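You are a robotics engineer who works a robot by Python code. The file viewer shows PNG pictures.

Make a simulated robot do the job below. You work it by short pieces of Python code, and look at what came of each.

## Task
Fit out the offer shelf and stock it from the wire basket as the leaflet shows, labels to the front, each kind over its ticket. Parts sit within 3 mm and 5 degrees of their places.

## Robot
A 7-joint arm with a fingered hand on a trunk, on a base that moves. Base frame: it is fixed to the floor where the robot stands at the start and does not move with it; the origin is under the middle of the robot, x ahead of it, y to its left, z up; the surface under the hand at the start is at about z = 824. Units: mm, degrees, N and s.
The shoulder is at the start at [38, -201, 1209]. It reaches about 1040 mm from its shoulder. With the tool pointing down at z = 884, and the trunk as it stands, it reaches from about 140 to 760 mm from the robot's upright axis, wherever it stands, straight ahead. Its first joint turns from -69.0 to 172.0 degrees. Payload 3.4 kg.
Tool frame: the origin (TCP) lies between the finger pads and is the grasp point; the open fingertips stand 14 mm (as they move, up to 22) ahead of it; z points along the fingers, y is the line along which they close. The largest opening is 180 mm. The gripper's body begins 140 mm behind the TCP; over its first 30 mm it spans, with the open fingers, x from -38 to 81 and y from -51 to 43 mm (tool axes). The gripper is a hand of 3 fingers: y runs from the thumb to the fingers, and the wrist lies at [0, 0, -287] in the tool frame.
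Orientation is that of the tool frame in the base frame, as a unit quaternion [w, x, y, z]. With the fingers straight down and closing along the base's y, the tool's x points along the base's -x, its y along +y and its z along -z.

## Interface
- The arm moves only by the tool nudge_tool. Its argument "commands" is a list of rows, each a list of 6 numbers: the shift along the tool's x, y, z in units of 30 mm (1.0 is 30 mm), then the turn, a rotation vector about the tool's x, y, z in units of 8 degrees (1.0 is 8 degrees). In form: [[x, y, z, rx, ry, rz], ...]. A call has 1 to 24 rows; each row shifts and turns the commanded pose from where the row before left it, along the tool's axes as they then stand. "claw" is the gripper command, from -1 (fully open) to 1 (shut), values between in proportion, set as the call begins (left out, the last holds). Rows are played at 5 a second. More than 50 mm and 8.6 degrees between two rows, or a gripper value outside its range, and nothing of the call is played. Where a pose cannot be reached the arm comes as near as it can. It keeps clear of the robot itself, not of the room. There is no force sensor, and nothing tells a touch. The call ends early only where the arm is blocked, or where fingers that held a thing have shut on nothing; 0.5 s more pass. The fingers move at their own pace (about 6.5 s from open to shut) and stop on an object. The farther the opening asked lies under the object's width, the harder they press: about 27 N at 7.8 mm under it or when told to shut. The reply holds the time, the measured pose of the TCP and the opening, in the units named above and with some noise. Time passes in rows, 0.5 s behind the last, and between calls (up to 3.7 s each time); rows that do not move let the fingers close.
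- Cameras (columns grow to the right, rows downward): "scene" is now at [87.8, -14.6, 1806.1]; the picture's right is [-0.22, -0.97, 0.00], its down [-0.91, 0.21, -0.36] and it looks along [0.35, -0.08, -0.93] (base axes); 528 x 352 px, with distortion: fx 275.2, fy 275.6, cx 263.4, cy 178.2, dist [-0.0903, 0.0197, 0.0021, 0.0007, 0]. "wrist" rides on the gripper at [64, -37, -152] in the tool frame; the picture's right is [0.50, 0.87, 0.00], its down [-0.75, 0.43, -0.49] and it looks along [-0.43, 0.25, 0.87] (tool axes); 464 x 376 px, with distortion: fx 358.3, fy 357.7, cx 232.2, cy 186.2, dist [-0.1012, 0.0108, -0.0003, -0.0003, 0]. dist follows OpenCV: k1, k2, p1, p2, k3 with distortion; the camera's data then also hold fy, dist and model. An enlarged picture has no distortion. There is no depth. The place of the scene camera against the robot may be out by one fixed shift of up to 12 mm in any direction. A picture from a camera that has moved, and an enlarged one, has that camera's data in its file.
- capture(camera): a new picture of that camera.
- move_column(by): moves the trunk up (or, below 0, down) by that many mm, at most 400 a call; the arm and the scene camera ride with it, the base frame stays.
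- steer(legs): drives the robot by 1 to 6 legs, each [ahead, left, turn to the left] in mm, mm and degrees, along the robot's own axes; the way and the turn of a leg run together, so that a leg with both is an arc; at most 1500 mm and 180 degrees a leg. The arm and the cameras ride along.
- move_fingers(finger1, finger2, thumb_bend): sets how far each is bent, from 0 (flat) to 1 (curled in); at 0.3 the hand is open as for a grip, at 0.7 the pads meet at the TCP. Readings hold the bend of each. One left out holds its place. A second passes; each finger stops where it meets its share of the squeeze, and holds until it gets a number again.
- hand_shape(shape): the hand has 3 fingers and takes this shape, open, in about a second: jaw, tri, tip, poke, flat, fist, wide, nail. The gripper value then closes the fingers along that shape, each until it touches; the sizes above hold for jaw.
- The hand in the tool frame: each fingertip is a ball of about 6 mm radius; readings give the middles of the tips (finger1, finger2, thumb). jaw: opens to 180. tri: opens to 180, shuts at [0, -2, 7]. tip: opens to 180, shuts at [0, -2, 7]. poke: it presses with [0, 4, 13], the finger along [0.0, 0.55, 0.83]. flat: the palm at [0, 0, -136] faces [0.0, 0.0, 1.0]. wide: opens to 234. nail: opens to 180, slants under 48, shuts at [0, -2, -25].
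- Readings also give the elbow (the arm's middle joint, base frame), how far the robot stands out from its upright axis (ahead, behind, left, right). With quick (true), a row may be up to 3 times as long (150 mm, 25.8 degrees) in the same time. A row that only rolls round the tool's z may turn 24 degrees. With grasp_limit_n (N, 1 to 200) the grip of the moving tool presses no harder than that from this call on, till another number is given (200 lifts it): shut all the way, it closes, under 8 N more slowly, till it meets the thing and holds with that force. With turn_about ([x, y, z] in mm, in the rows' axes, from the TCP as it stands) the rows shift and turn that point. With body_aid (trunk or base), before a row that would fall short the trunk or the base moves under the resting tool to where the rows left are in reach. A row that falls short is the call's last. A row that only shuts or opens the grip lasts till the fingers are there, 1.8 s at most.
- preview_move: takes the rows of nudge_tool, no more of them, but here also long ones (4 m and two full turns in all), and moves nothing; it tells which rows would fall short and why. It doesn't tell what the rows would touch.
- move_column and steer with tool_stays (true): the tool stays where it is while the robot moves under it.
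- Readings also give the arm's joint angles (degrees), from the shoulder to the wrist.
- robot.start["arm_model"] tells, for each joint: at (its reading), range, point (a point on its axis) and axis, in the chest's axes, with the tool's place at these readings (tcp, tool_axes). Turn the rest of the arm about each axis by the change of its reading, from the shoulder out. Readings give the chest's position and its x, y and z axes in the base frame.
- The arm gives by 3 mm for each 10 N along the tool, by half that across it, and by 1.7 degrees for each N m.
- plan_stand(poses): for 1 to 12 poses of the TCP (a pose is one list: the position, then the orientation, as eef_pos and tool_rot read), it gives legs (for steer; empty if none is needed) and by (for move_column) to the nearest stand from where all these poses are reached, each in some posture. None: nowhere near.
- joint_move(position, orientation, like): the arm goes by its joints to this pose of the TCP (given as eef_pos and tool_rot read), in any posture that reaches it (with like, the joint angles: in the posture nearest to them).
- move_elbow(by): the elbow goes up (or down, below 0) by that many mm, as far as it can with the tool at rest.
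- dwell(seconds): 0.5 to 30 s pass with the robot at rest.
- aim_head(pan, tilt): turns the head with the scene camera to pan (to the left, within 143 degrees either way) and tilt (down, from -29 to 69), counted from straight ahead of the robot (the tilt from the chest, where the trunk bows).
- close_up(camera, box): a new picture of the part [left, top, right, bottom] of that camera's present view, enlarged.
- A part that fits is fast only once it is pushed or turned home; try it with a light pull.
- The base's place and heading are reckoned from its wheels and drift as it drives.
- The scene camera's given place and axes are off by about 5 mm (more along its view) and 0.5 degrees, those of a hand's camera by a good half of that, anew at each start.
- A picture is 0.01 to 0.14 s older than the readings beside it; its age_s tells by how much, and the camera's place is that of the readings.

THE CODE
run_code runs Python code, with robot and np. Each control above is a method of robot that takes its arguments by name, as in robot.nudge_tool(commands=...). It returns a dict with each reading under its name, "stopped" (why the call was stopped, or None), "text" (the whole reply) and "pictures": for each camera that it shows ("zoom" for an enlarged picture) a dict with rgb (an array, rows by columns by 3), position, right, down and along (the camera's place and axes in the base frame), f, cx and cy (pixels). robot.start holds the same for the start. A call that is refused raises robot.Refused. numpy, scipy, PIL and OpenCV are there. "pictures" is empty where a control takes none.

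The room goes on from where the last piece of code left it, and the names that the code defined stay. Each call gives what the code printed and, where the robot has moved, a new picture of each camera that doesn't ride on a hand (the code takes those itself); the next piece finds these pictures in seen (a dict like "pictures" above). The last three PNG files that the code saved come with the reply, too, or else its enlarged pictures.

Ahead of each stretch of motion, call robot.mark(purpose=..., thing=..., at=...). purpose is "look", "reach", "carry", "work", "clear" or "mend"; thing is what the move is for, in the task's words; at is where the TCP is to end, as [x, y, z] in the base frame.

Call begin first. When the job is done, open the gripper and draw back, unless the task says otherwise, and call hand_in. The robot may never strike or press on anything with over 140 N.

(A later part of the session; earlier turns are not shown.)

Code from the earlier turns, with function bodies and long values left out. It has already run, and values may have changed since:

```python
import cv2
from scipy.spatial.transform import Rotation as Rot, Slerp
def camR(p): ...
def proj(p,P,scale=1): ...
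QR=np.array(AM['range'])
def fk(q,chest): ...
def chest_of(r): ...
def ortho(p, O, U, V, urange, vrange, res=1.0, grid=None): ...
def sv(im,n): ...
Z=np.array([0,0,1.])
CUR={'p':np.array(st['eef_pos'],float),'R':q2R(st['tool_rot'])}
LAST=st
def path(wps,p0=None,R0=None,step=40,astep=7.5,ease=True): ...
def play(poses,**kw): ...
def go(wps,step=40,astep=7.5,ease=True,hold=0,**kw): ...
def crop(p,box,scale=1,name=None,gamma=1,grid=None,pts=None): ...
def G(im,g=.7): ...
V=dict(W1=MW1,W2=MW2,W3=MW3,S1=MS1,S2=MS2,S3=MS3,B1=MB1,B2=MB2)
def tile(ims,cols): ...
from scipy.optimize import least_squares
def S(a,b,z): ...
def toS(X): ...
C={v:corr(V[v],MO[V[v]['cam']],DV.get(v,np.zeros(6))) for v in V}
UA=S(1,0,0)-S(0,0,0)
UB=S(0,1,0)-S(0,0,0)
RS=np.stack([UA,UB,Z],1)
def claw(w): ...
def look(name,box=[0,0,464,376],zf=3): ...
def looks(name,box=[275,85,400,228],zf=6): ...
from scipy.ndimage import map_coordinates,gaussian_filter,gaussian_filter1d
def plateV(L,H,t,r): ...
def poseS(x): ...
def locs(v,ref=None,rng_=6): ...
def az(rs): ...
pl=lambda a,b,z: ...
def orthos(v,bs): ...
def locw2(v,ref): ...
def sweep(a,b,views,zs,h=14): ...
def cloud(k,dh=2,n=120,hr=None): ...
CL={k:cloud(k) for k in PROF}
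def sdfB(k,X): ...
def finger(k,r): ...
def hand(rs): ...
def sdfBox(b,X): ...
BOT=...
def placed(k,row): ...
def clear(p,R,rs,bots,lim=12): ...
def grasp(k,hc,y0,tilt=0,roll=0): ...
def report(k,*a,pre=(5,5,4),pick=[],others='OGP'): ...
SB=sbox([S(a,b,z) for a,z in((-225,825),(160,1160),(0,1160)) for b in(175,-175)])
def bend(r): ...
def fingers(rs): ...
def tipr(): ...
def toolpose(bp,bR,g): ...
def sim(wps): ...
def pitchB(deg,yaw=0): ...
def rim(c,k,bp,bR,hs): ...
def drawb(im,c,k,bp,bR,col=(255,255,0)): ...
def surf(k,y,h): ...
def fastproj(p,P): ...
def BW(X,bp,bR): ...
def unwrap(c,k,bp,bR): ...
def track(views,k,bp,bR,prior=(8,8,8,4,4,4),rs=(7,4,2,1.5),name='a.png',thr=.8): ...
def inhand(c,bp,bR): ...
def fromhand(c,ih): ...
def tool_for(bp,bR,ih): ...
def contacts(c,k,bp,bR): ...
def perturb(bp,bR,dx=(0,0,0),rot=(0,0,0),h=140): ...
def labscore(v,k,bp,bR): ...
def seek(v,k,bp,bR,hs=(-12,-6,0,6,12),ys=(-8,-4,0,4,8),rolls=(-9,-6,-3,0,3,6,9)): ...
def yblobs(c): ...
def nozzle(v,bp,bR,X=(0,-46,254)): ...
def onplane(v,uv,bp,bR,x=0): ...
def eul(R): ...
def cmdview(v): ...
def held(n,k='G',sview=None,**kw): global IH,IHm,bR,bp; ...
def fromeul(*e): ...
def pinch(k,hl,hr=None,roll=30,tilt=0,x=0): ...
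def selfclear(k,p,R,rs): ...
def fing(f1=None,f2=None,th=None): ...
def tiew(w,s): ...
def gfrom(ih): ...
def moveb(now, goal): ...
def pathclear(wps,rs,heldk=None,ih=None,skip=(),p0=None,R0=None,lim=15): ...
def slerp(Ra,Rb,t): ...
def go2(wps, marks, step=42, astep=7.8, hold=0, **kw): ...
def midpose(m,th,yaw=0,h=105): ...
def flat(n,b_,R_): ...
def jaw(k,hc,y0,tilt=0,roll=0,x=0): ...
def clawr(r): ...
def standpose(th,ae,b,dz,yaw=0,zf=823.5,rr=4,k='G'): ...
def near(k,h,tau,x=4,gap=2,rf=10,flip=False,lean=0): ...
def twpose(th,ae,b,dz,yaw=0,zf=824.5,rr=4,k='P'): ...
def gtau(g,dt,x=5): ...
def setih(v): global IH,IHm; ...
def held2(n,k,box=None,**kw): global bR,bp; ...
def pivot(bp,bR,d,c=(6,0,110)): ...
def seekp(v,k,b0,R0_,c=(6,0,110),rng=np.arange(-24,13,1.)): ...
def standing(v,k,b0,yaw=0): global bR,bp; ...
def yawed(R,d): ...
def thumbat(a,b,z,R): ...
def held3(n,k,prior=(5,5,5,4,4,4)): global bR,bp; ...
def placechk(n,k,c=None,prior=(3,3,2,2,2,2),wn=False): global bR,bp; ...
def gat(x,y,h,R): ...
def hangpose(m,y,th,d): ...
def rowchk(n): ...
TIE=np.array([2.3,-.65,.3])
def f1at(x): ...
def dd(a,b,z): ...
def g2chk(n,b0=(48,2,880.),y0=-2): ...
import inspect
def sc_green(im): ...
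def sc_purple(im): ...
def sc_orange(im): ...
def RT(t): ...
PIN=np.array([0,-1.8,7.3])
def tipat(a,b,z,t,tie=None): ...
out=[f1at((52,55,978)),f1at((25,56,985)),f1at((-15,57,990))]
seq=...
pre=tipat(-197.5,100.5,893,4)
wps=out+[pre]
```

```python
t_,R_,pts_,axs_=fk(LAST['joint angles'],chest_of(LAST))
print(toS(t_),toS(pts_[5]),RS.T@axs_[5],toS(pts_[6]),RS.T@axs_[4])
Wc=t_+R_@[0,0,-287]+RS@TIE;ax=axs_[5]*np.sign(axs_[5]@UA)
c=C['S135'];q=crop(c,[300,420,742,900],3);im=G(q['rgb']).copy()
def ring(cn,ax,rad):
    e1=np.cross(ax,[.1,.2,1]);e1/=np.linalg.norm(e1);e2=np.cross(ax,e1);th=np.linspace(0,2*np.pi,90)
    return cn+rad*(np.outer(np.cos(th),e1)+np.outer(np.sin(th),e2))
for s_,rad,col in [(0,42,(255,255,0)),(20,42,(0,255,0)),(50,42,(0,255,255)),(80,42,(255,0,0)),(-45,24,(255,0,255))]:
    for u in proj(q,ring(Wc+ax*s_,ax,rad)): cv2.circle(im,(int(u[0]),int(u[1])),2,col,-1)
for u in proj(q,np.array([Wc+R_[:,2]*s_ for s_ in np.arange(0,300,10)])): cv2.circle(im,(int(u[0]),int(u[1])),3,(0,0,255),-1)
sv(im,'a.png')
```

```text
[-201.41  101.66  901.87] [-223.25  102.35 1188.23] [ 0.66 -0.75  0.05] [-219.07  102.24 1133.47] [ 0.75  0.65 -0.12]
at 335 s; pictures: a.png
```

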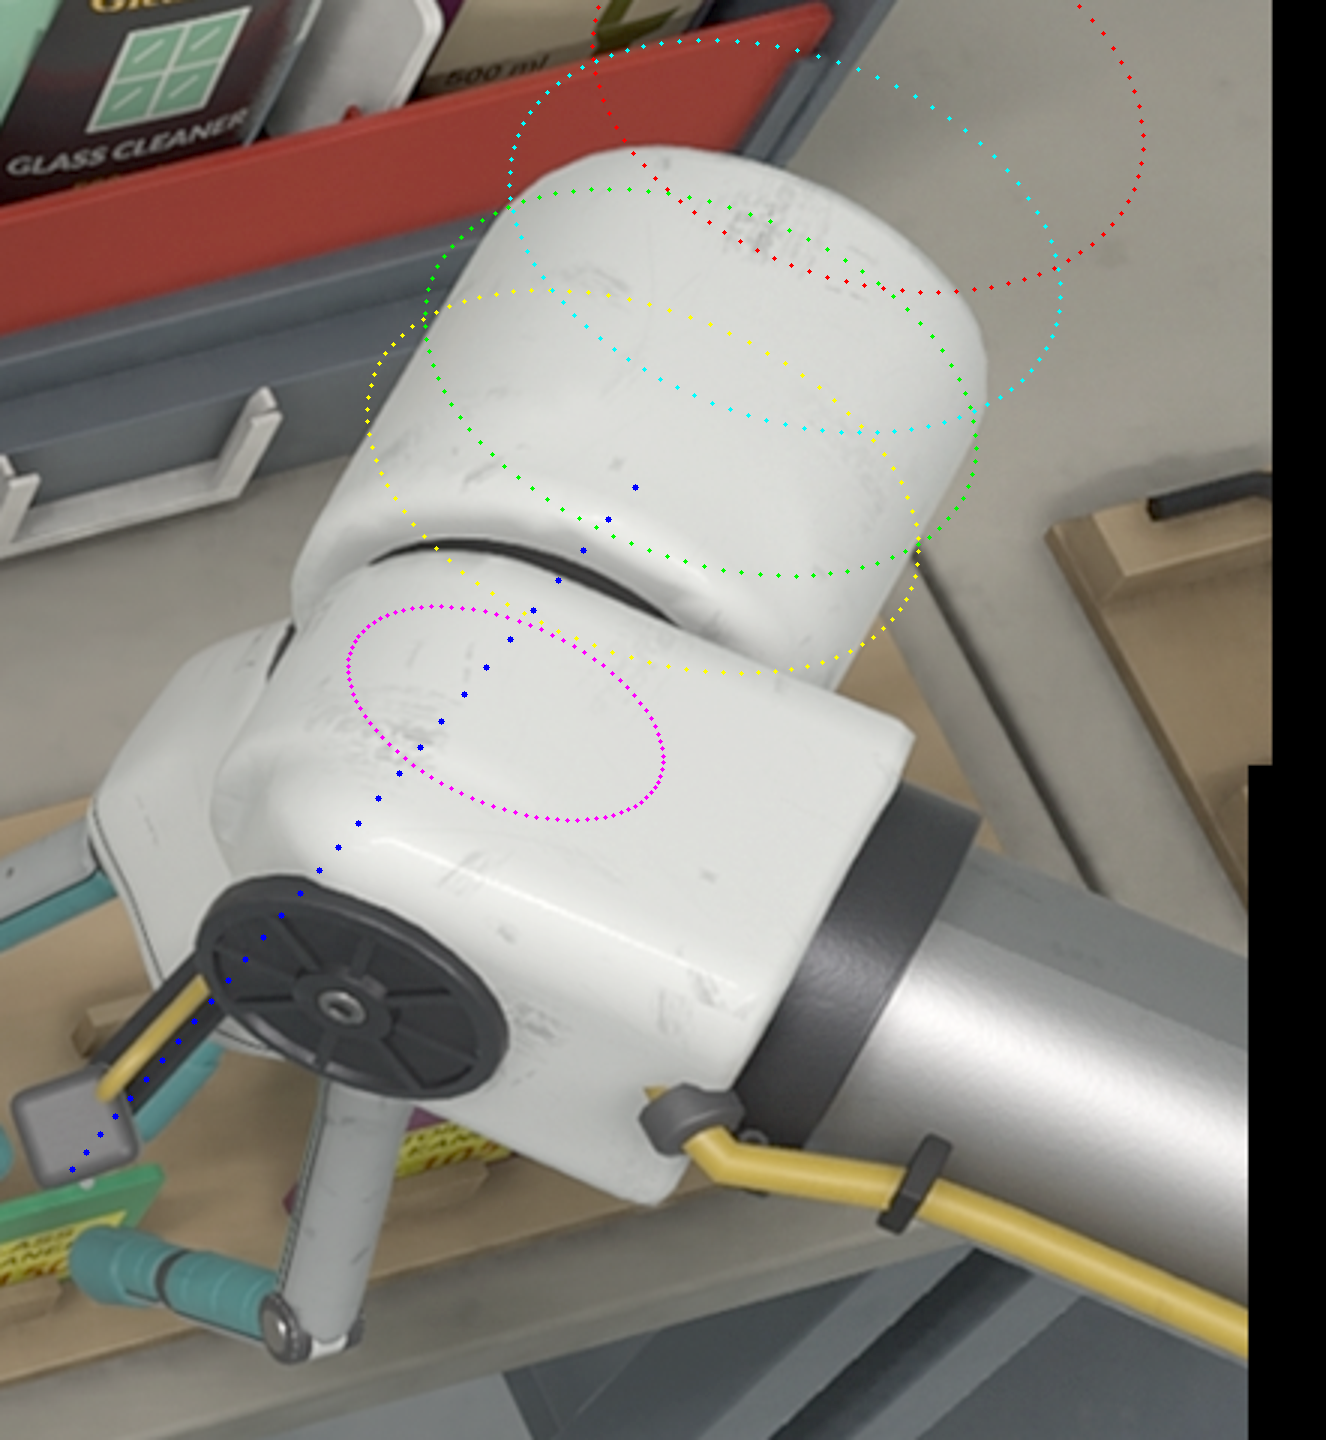

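```python
TD=[57,50,4,3]
def drawT(im,c,x,col=(255,255,0)):
    p,R=poseS(x);Vt=plateV(*TD)@R.T+p
    for f in (Vt[:20],Vt[20:]):
        for i in range(20):
            for u in proj(c,np.linspace(f[i],f[(i+1)%20],max(2,int(np.linalg.norm(f[i]-f[(i+1)%20])*.7)))): cv2.circle(im,(int(u[0]*8),int(u[1]*8)),7,col,-1,cv2.LINE_AA,3)
c=C['W135'];q=crop(c,[600,230,880,630],3);im=G(q['rgb']).copy();drawT(im,q,[-196.3,100.5,852,0,0,0])
q2=crop(c,[280,610,620,1200],2.034);im2=G(q2['rgb']).copy();drawT(im2,q2,[-196.3,0.8,852,0,0,0]);drawT(im2,q2,[-196.3,-99.2,852,0,0,0])
sv(tile([im,im2],2),'a.png')
T=[G(ortho(c,S(0,b,877),UB,UA,(35,-35),(-187,-205),res=14,grid=5)) for b in (100,0,-100)]+[G(ortho(c,S(-198.3,100,0),UB,Z,(35,-35),(882,822),res=14,grid=5))]
sv(np.vstack(T),'b.png');print(toS(V['W135']['eef']),toS(CUR['p']))
```

```text
[-199.31  101.69  899.8 ] [-198.51  101.15  900.11]
at 335 s; pictures: a.png, b.png
```

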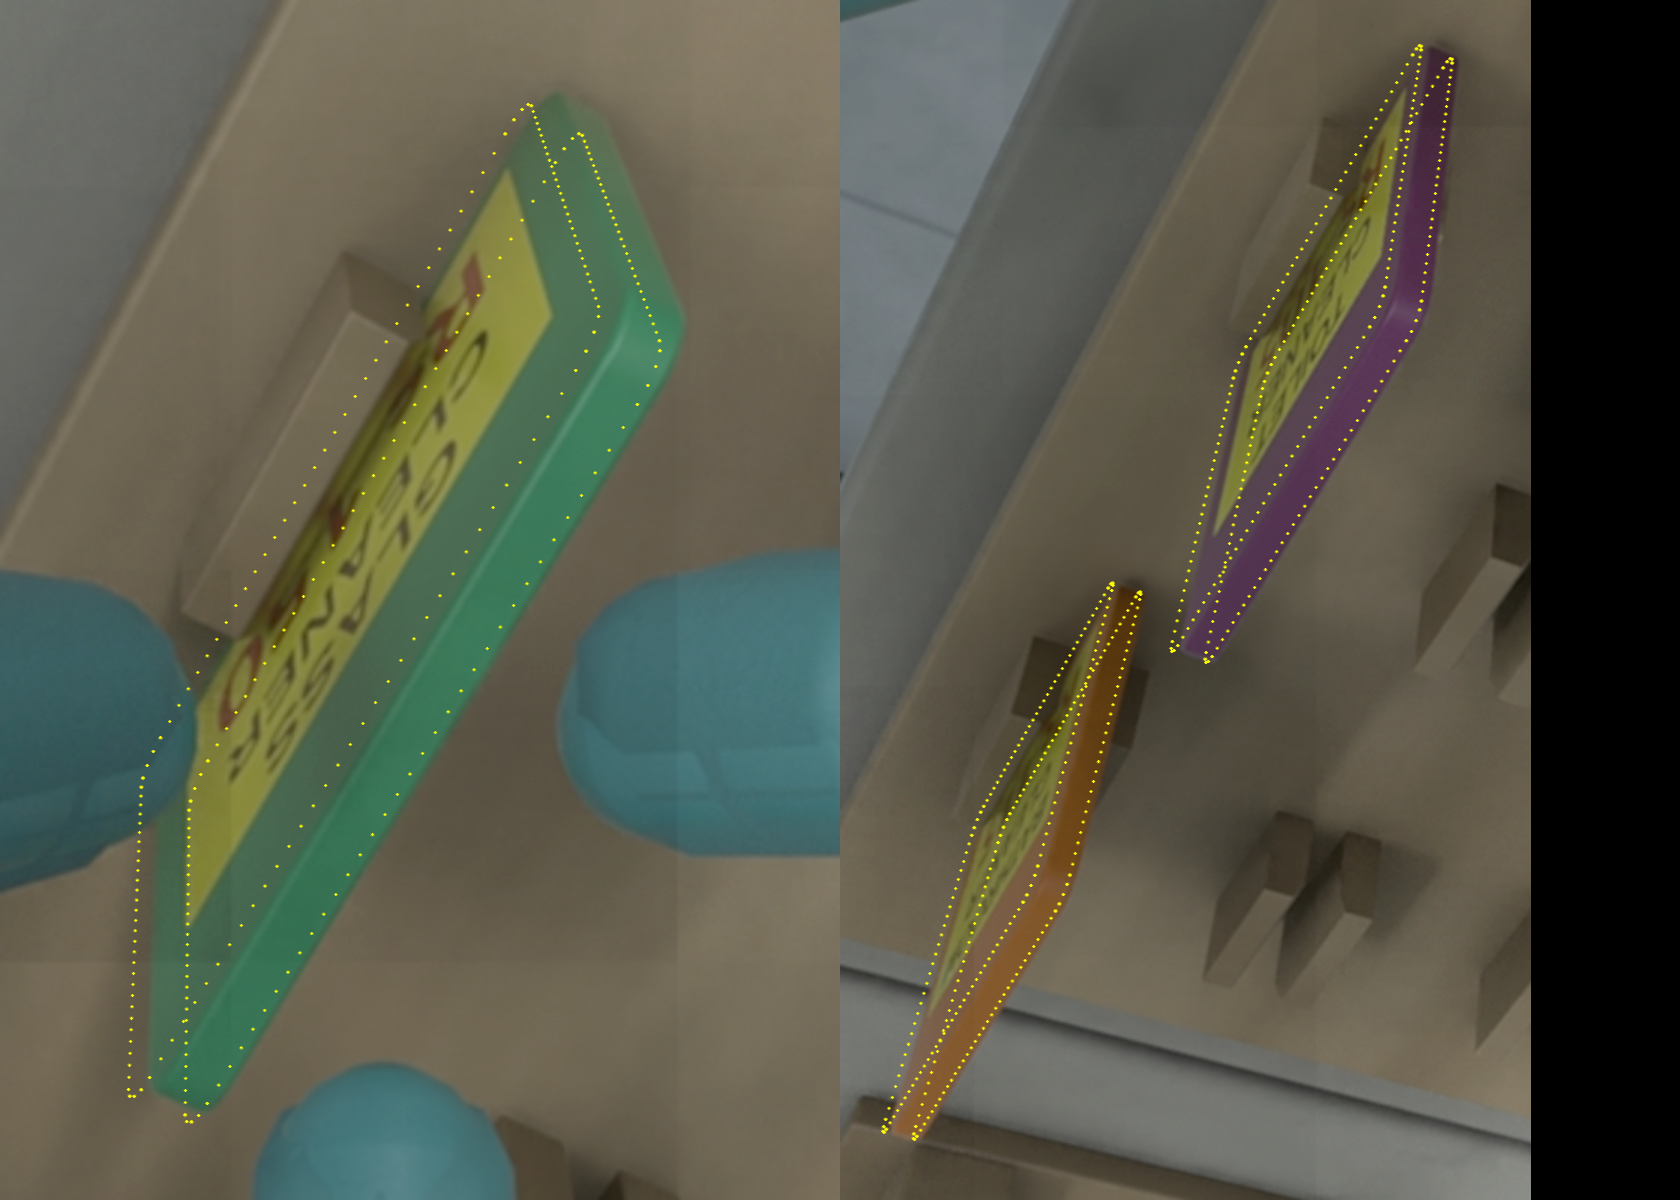

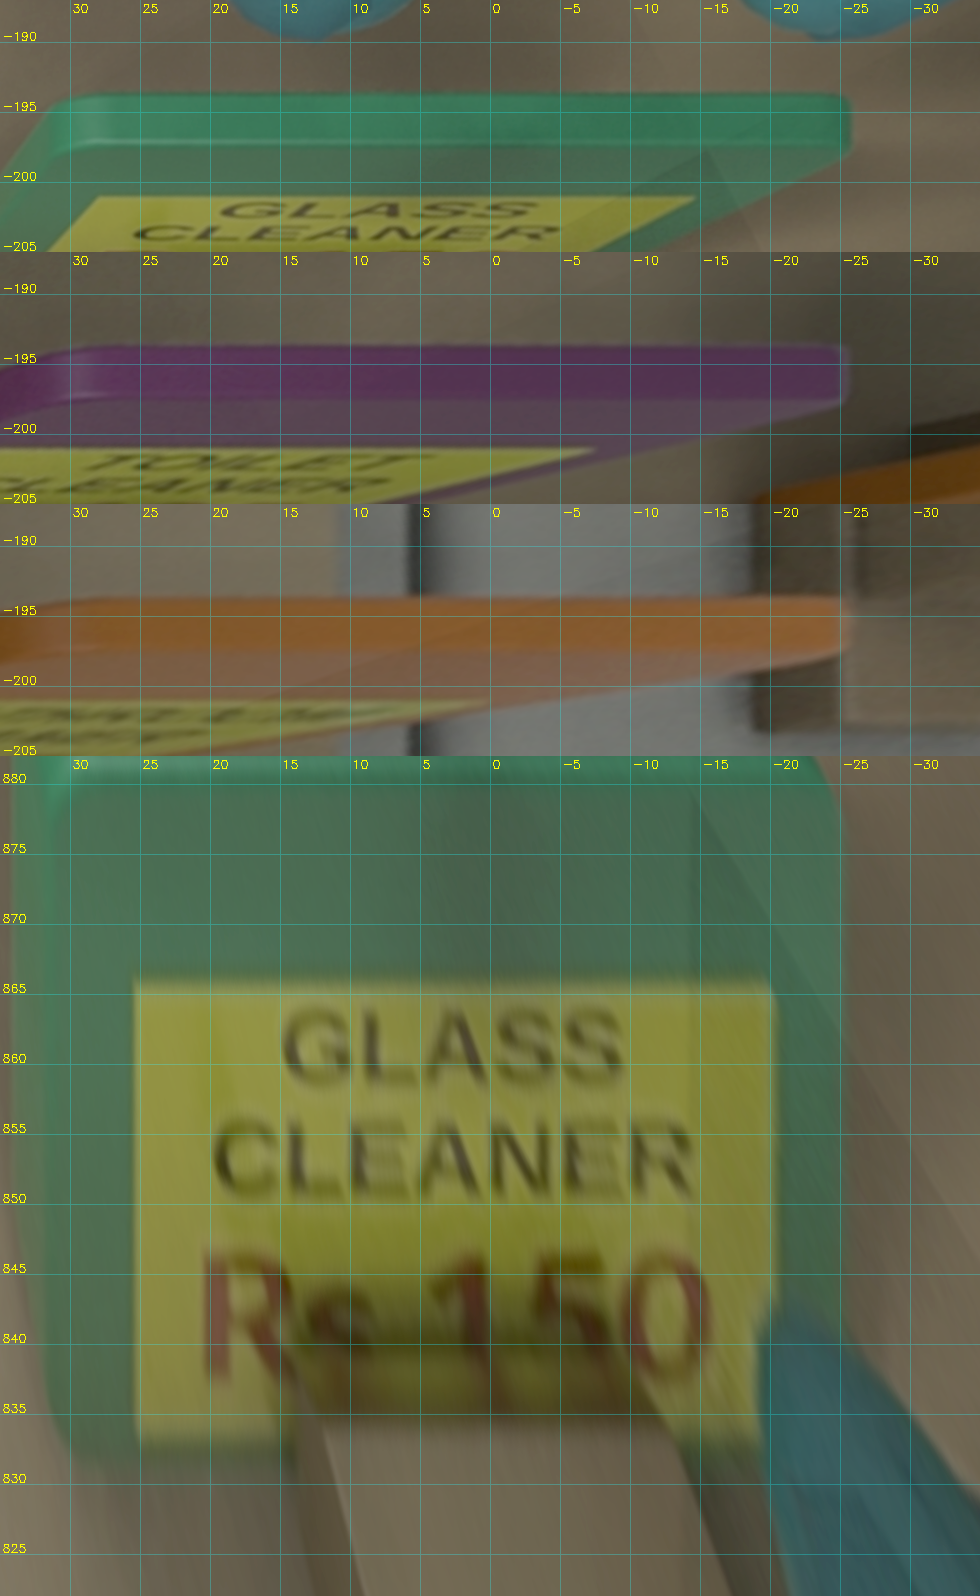

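```python
TD=[58,50,4,3]
p=CUR['p']+RS@[3.0,1.1,-23.4]
go([(p,None)],step=8,claw=claw(20))
play([(p,CUR['R'])]*1,claw=1,grasp_limit_n=15)
print(tipr())
look('W136');looks('S136',SB);locs('S136');tiew('W136','S136')
c=C['W136'];q=crop(c,[520,200,980,720],2.4);im=G(q['rgb']).copy();drawT(im,q,[-195.5,101.3,852,0,0,0]);sv(im,'a.png');print(toS(V['W136']['eef']),toS(CUR['p']))
```

```text
t 336.1 pos [299.0, -228.3, 875.9] err [ 0.89 -0.72 -0.81] aerr [-0.11 -0.14 -0.05] w 19.6 stop None
   q [86.9, 85.6, -98.1, 129.5, 77.9, -77.1, 41.9] tips [[13.6, 7.6, 6.4], [-13.9, 8.3, 7.2], [-0.5, -15.6, 7.0]] elbow [-71.1, -321.2, 1230.4] chest [-25.2, 256.3, 1240.1]
t 337.7 pos [298.6, -228.3, 875.7] err [ 0.49 -0.72 -1.01] aerr [-0.11 -0.14 -0.05] w 4.1 stop None
   q [86.8, 85.7, -98.1, 129.5, 77.9, -77.1, 41.9] tips [[3.8, 4.7, 6.9], [-5.1, 4.1, 6.0], [0.3, -7.1, 7.3]] elbow [-70.6, -320.2, 1230.0] chest [-25.2, 256.3, 1240.1]
[5.64 6.47 7.1 ]
loc S136 9 shift px [-0.54  2.7 ] res 0.12188914118021899
  tie [ 2.05 -1.63 -0.23]
[-195.31  101.57  876.13] [-195.51  102.25  876.71]
at 338 s; pictures: scene, a.png
```

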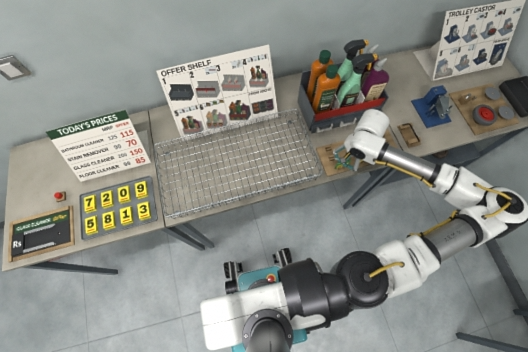

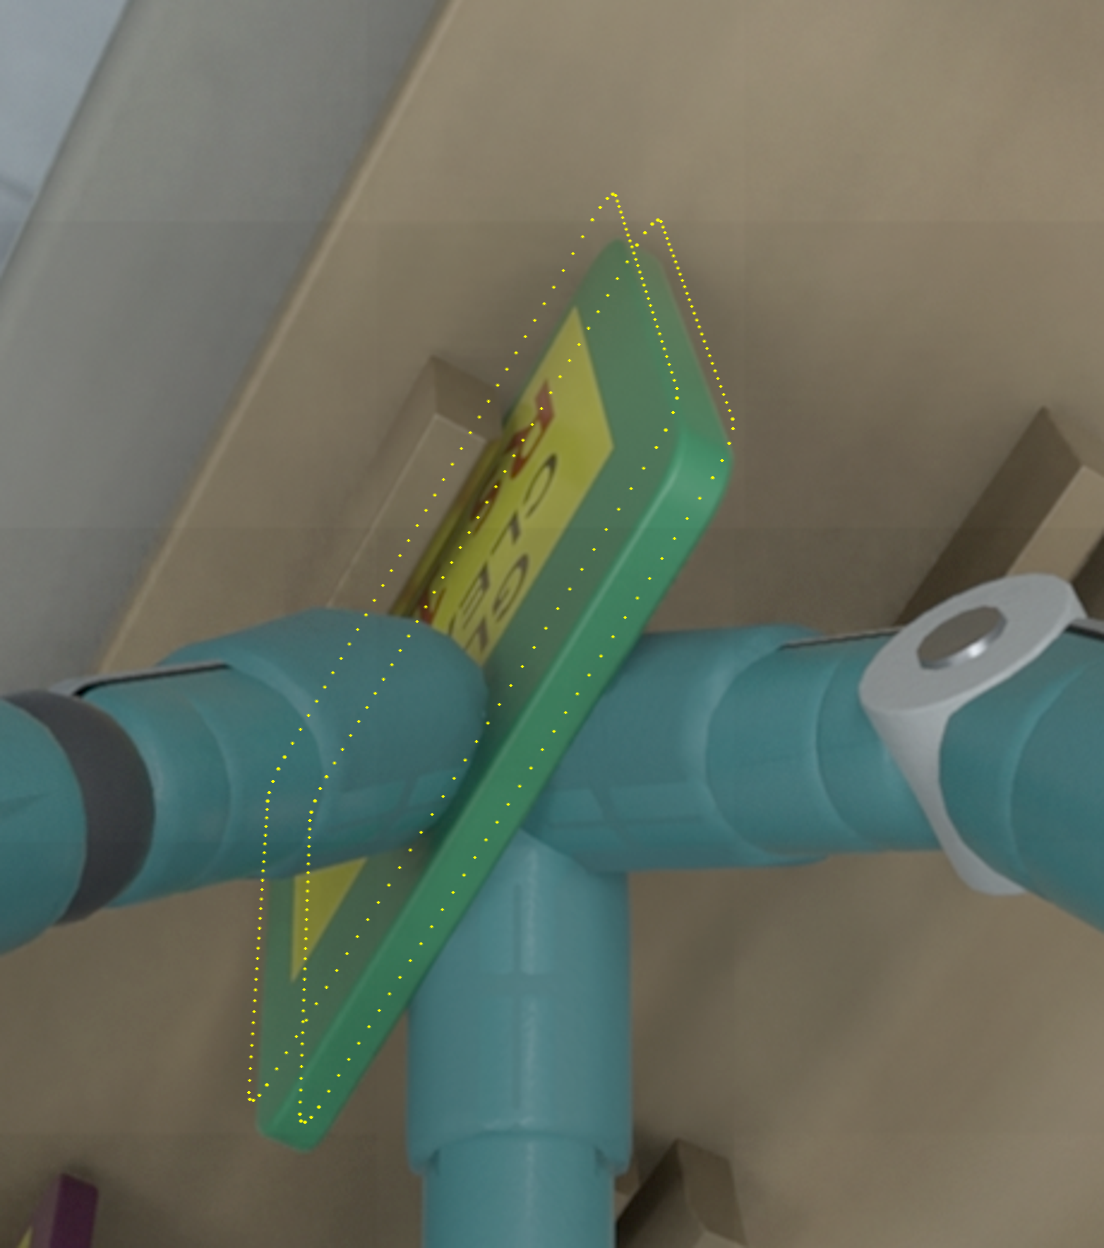

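```python
TP=np.array([29.,25.,2.,23.2,10.,-23.5])  # half width, half height, half thick, label half width, label top, label bottom
def tedges(d):
    w,h,t,lw,lt,lb=d
    return [((-t,lw,lt),(-t,-lw,lt),'L'),((-t,lw,lt),(-t,lw,lb),'L'),((-t,-lw,lt),(-t,-lw,lb),'L'),((-t,lw,lb),(-t,-lw,lb),'L'),
            ((t,w-4,h),(t,-w+4,h),'S'),((t,w,h-4),(t,w,-h+4),'S'),((-t,-w,h-4),(-t,-w,-h+4),'S'),((-t,w-3,-h),(-t,lw+.5,-h),'S')]
def labf(c,s=1.2): return gaussian_filter(cv2.cvtColor(c['rgb'],cv2.COLOR_RGB2LAB).astype('f4'),(s,s,0))
def fmask(c):
    f=gaussian_filter(c['rgb'].astype('f4'),(1.5,1.5,0));m=(f[...,2]>1.25*f[...,0])&(f[...,2]>.93*f[...,1])&(f[...,1]>1.2*f[...,0])
    return cv2.dilate(cv2.erode(m.astype('f4'),np.ones((5,5))),np.ones((13,13)))
def fitT(views,x0,fitd=False,prior=(5,5,5,4,4,4),ks=(12,7,4,3),name='a.png',skipwood=False,quiet=False):
    x=np.r_[x0,TP].astype(float);xi=x.copy();cs=[C[v] for v in views];LB=[labf(c,1.2 if c['cam']=='wrist' else .8) for c in cs];BAD=[fmask(c) for c in cs]
    for k in ks:
        p,R=poseS(x);OB=[]
        for ci,(c,lb,bad) in enumerate(zip(cs,LB,BAD)):
            for ei,(A,B,ty) in enumerate(tedges(x[6:])):
                A=np.array(A);B=np.array(B);n=max(3,int(np.linalg.norm(A-B)/1.2));Lc=A+(B-A)*np.linspace(.04,.96,n)[:,None]
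                if skipwood: Lc=Lc[~((Lc[:,2]<-20)&(np.abs(Lc[:,1])<16))]
                P=proj(c,Lc@R.T+p);d=P[-1]-P[0];d/=np.linalg.norm(d);N=np.array([d[1],-d[0]])
                kk=k if c['cam']=='wrist' else max(2,k/3)
                t=np.arange(-kk-1,kk+1.01,.25);X=P[:,None]+N*t[None,:,None]
                pr=np.stack([map_coordinates(lb[...,j],[X[...,1],X[...,0]],order=1) for j in range(3)],-1);g=np.gradient(pr,axis=1)*4
                if ty=='L':
                    sg=np.sign((proj(c,R@[-2,0,-7]+p)[0]-P[0])@N);g=sg*(g[...,0]+.3*g[...,2])
                else: g=np.linalg.norm(g,axis=2)
                j=g.argmax(1);E=X[np.arange(len(P)),j]
                ok=(j>2)&(j<len(t)-3)&(g.max(1)>1.2)&(map_coordinates(bad,[E[:,1],E[:,0]],order=0,cval=1)<.5)&(map_coordinates(bad,[P[:,1],P[:,0]],order=0,cval=1)<.5)
                if ok.any(): OB.append((ci,ei,E[ok]))
        def res(y):
            xx=np.r_[y,x[len(y):]];p,R=poseS(xx);Ed=tedges(xx[6:]);o=[]
            for ci,ei,E in OB:
                P=proj(cs[ci],np.array(Ed[ei][:2])@R.T+p);d=P[1]-P[0];d/=np.linalg.norm(d);o.append((E-P[0])@[d[1],-d[0]])
            return np.concatenate(o+[(xx[:6]-xi[:6])/prior,(xx[6:]-xi[6:])/[1,1,.1,1,1,1]])
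        s=least_squares(res,x if fitd else x[:6],loss='cauchy',f_scale=max(.7,k/4));x[:len(s.x)]=s.x
    if not quiet: print('ticket',x[:6],x[6:] if fitd else '','n',len(s.fun)-12,'med %.2f'%np.median(np.abs(s.fun[:-12])))
    if name:
        T=[];p,R=poseS(x)
        for c in cs:
            uv=proj(c,plateV(*TD)@R.T+p);m=45 if c['cam']=='wrist' else 20;lo=np.maximum(uv.min(0)-m,0).astype(int);hi=np.minimum(uv.max(0)+m,c['rgb'].shape[1::-1]).astype(int)
            q=crop(c,[*lo,*hi],(1100 if c['cam']=='wrist' else 700)/max(hi-lo));im=G(q['rgb']).copy()
            for A,B,ty in tedges(x[6:]):
                for u in proj(q,np.linspace(A,B,16)@R.T+p): cv2.circle(im,(int(u[0]*8),int(u[1]*8)),8,(255,0,0),-1,cv2.LINE_AA,3)
            T.append(im)
        sv(tile(T,2) if len(T)>1 else T[0],name)
    return x[:6] if not fitd else x
x=fitT(['W135'],[-195.5,101.5,852,0,0,0],fitd=True,prior=(5,5,.05,.02,.02,4),skipwood=True,name='a.png',ks=(6,4,3))
TP0=TP.copy();TP=x[6:].copy()
fitT(['W135'],[-195.5,1.3,852,0,0,0],skipwood=True,name=None,ks=(6,4,3))
fitT(['S127'],[-196,101,852,0,0,0],skipwood=True,name=None,ks=(6,4,3),prior=(5,5,.05,.02,.02,4))
xg=fitT(['W136'],[-194,100,852,0,-1,0],skipwood=True,name='b.png')
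```

```text
ticket [-195.42  102.02  852.      0.     -0.      0.11] [ 28.22  22.29   2.52  23.11  12.27 -20.29] n 190 med 0.19
ticket [-194.48   -2.32  847.93    1.15    0.52    0.28]  n 182 med 0.23
ticket [-195.63  100.89  852.      0.     -0.     -0.12]  n 203 med 0.24
ticket [-193.78   99.15  851.71   -0.73   -0.13   -0.03]  n 136 med 0.22
at 338 s; pictures: a.png, b.png
```

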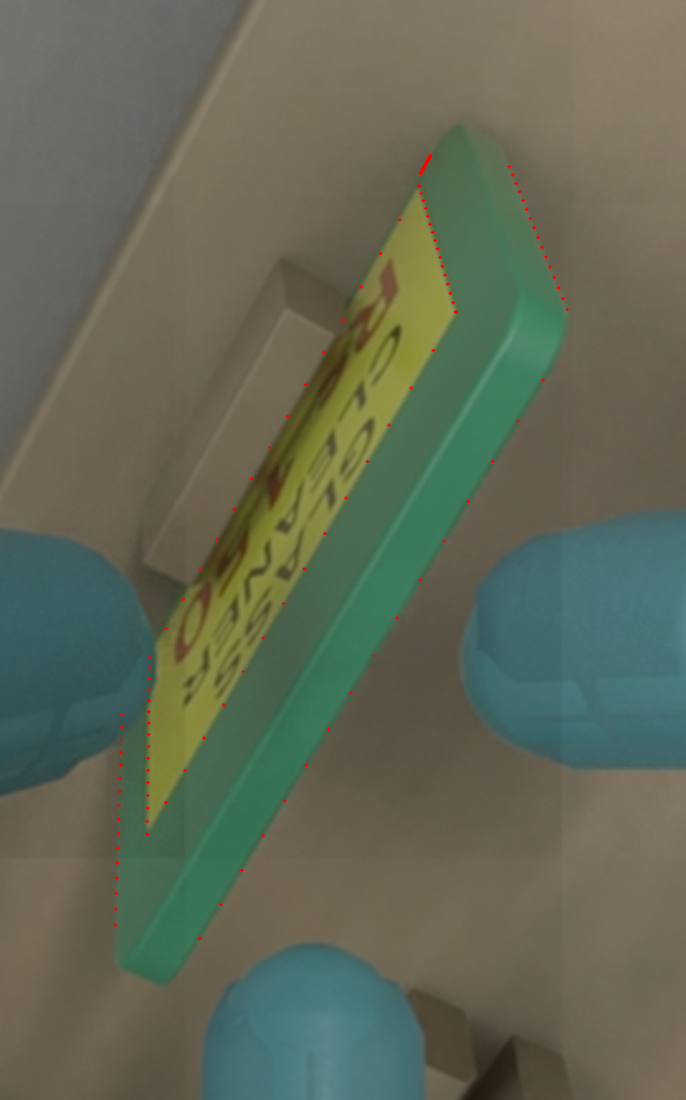

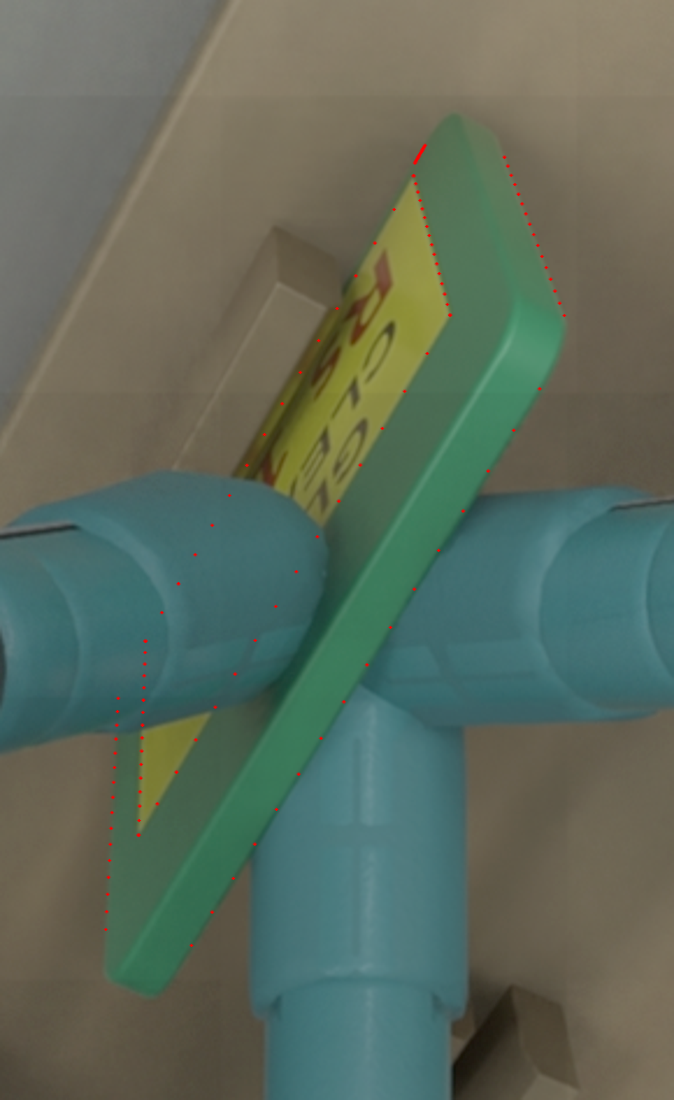

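```python
src=inspect.getsource(fitT).replace('[1,1,.1,1,1,1]','[1,1,.002,1,1,1]');exec(src)
TP=TP0.copy()
x=fitT(['W135'],[-195.5,101.5,852,0,0,0],fitd=True,prior=(5,5,.05,.02,.02,4),skipwood=True,name=None,ks=(6,4,3))
TP=x[6:].copy()
fitT(['W135'],[-195.5,1.3,852,0,0,0],skipwood=True,name=None,ks=(6,4,3))
xg=fitT(['W136'],[-194,99.5,852,0,0,0],skipwood=True,name=None)
def inhandT(x,v):
    c=C[v];p,R=poseS(x);Rc=camR(c);return Rc.T@(p-c['position']),Rc.T@R
def fromhandT(ih,v):
    c=C[v];Rc=camR(c);p=c['position']+Rc@ih[0];e=Rot.from_matrix(RS.T@Rc@ih[1]).as_euler('ZYX',degrees=True);return np.r_[toS(p),e[::-1]]
IHT=inhandT(xg,'W136')
goal=tipat(-23,0,914,8)
robot.mark(purpose='carry',thing='green ticket (glass cleaner)',at=[float(x) for x in tipat(-16.6,0,876,10)[0]])
p0=CUR['p'].copy()
wps=[(p0+[0,0,16],None),(p0+RS@[30,-18,42],RT(5)),tipat(-50,10,922,8),goal]
pathclear(wps,(8,8,8),lim=25)
ps=[(p0+[0,0,4],CUR['R']),(p0+[0,0,14],CUR['R'])]+path(wps[1:],p0+[0,0,14],CUR['R'],step=24)
play(ps)
look('W137');looks('S137',SB);locs('S137');tiew('W137','S137')
x0=fromhandT(IHT,'W137');print('pred',x0)
xg=fitT(['W137'],x0,name='b.png',ks=(16,9,5,3))
sv(G(C['W137']['rgb']),'a.png');sv(C['S137']['rgb'],'c.png')
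```

```text
ticket [-195.49  101.73  852.     -0.      0.      0.13] [ 28.96  24.42   2.    23.01  10.44 -22.47] n 197 med 0.21
ticket [-195.31   -0.06  851.17   -0.48    0.17   -0.2 ]  n 190 med 0.23
ticket [-193.87   98.87  851.82   -0.82   -0.2    -0.03]  n 144 med 0.24
19 steps {'tickets': (-4.4, 0, 0), 'rail': (14.1, 103, 18), 'divL': (19.1, 6, 18), 'divR': (19.9, 106, 18), 'G2': (24.8, 105, 18)}
t 340.8 pos [451.8, -353.8, 921.5] err [-0.09 -0.09  0.32] aerr [-0.05 -0.13 -0.06] w 3.8 stop None
   q [95.5, 68.8, -99.2, 92.3, 87.6, -76.2, 20.5] tips [[4.6, 4.3, 5.8], [-4.2, 3.4, 6.1], [0.3, -7.1, 7.3]] elbow [42.6, -314.0, 1244.7] chest [-23.4, 255.9, 1242.3]
loc S137 12 shift px [-0.46  2.82] res 0.11182009145375105
  tie [ 2.16 -0.97  0.14]
pred [-22.09  -2.31 897.46  -0.82  -4.21   0.  ]
ticket [-21.53  -2.14 897.67  -0.56  -6.59   0.1 ]  n 141 med 0.20
at 341 s; pictures: scene, b.png, a.png, c.png
```

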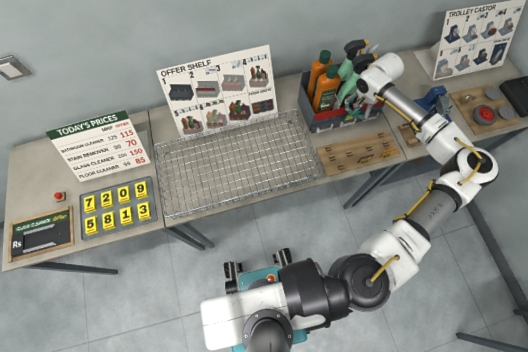

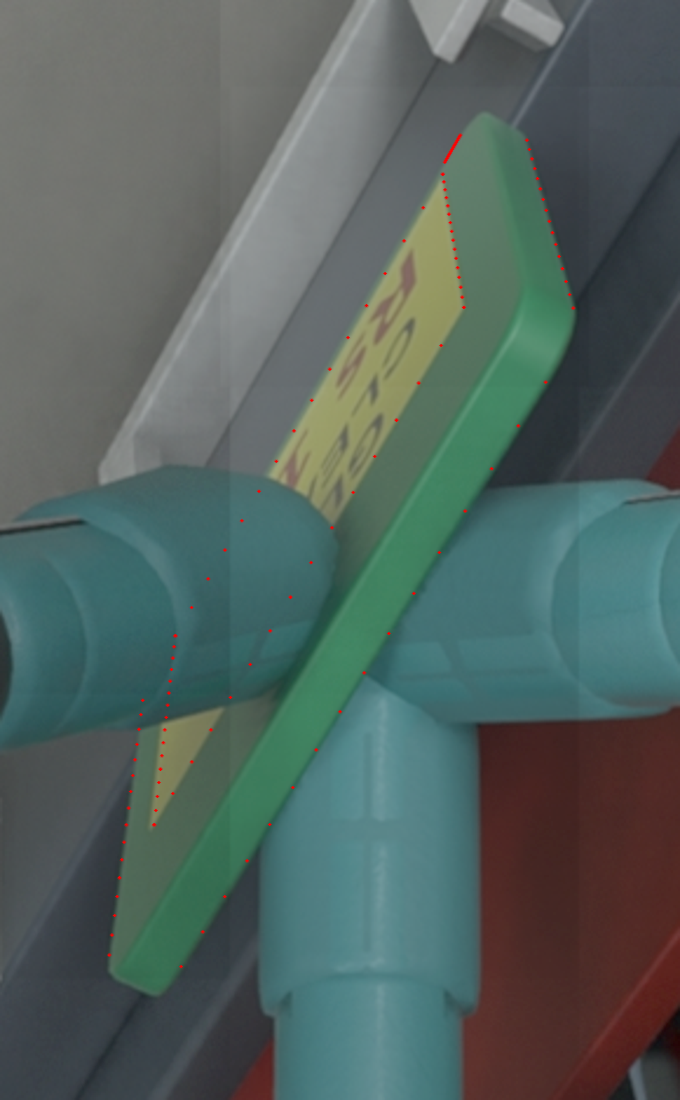

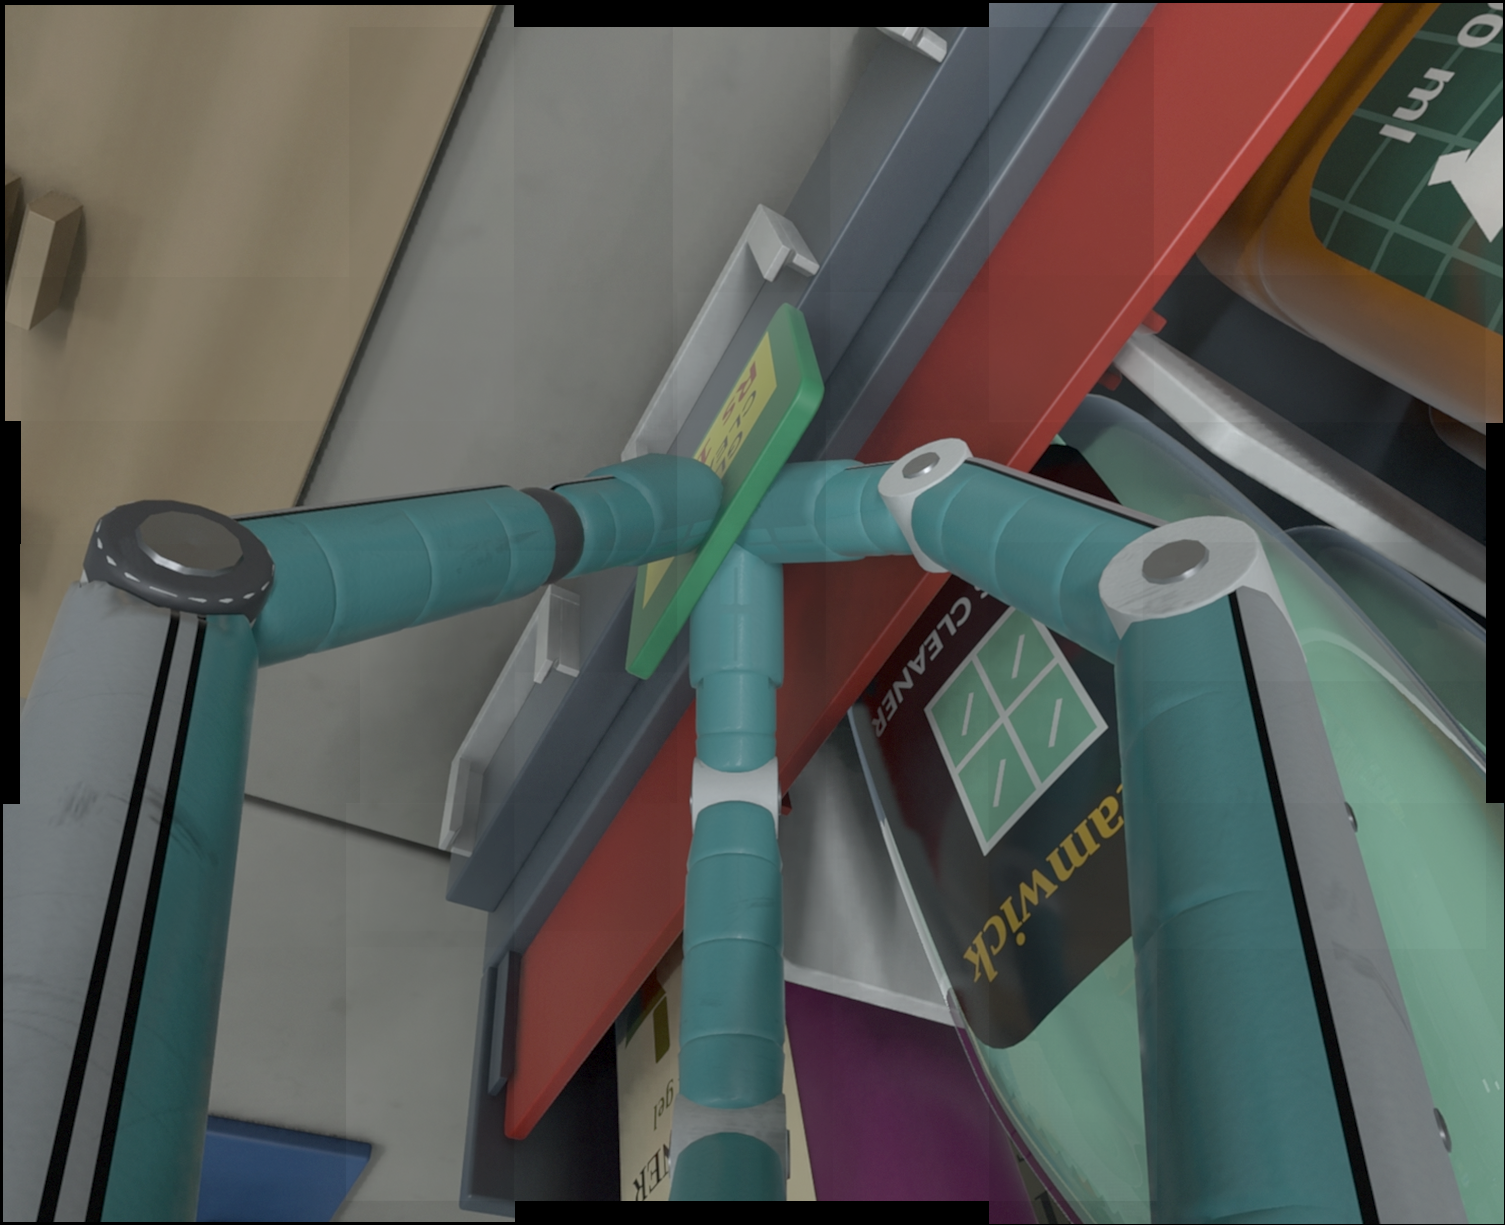

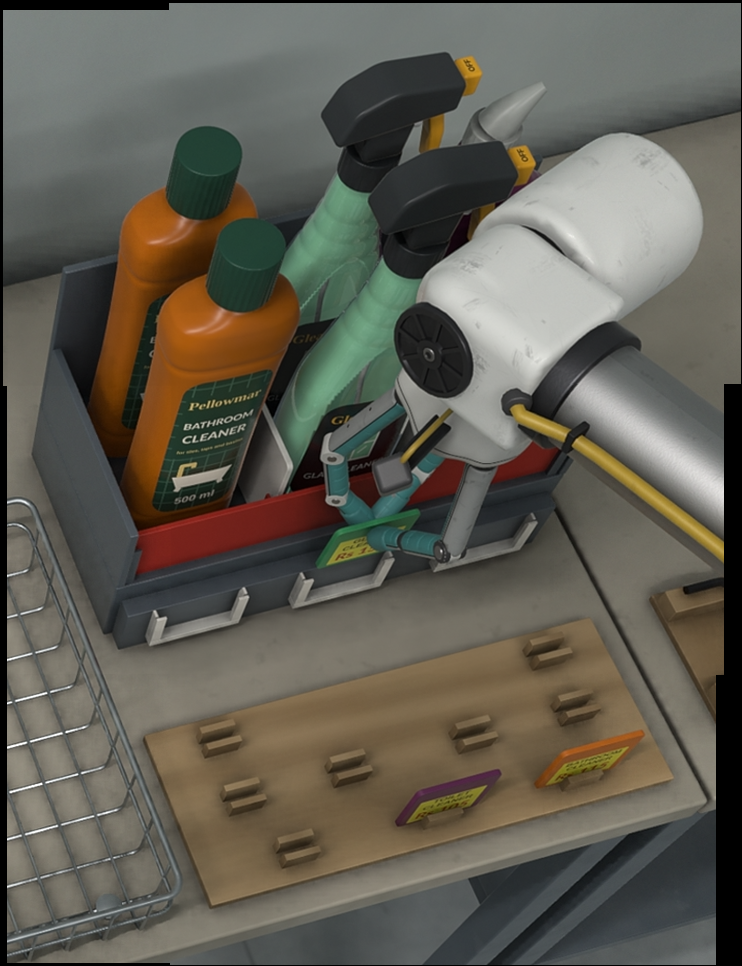

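```python
def hedges():
    E=[]
    for b0 in (106.4,0,-106.4):
        for s in (1,-1):
            f=lambda a,b,z=863:(a,b0+s*b,z)
            E+=[(f(-14.6,33.1),f(-18.9,33.1),f(-17,32)),(f(-14.6,31.2),f(-18.9,31.2),f(-17,32)),(f(-14.1,31.6),f(-14.1,32.7),f(-17,32)),
                (f(-20.8,26.7),f(-20.8,32.6),f(-22,30)),(f(-21.2,26.2),f(-22.3,26.2),f(-22,30)),(f(-21.2,33.1),f(-22.3,33.1),f(-22,30))]
    return E
def showH(v,bs=(73.3,33,-33,-73.3,-139.5),name='a.png'):
    T=[]
    for b in bs:
        im=G(ortho(C[v],S(0,0,863),UB,UA,(b+14,b-14),(-8,-30),res=18),.7).copy()
        for A,B,_ in hedges():
            for t in np.linspace(0,1,5):
                P=np.array(A)+(np.array(B)-A)*t;cv2.circle(im,(int((b+14-P[1])*18),int((-8-P[0])*18)),1,(255,0,0),-1)
        cv2.putText(im,'%s %g'%(v,b),(5,20),0,.6,(255,255,0),1);T.append(im)
    sv(tile(T,3),name)
showH('W137');showH('W134',(139.5,73.3,33,-33,-73.3,-139.5),'b.png')
```

```text
at 341 s; pictures: a.png, b.png
```

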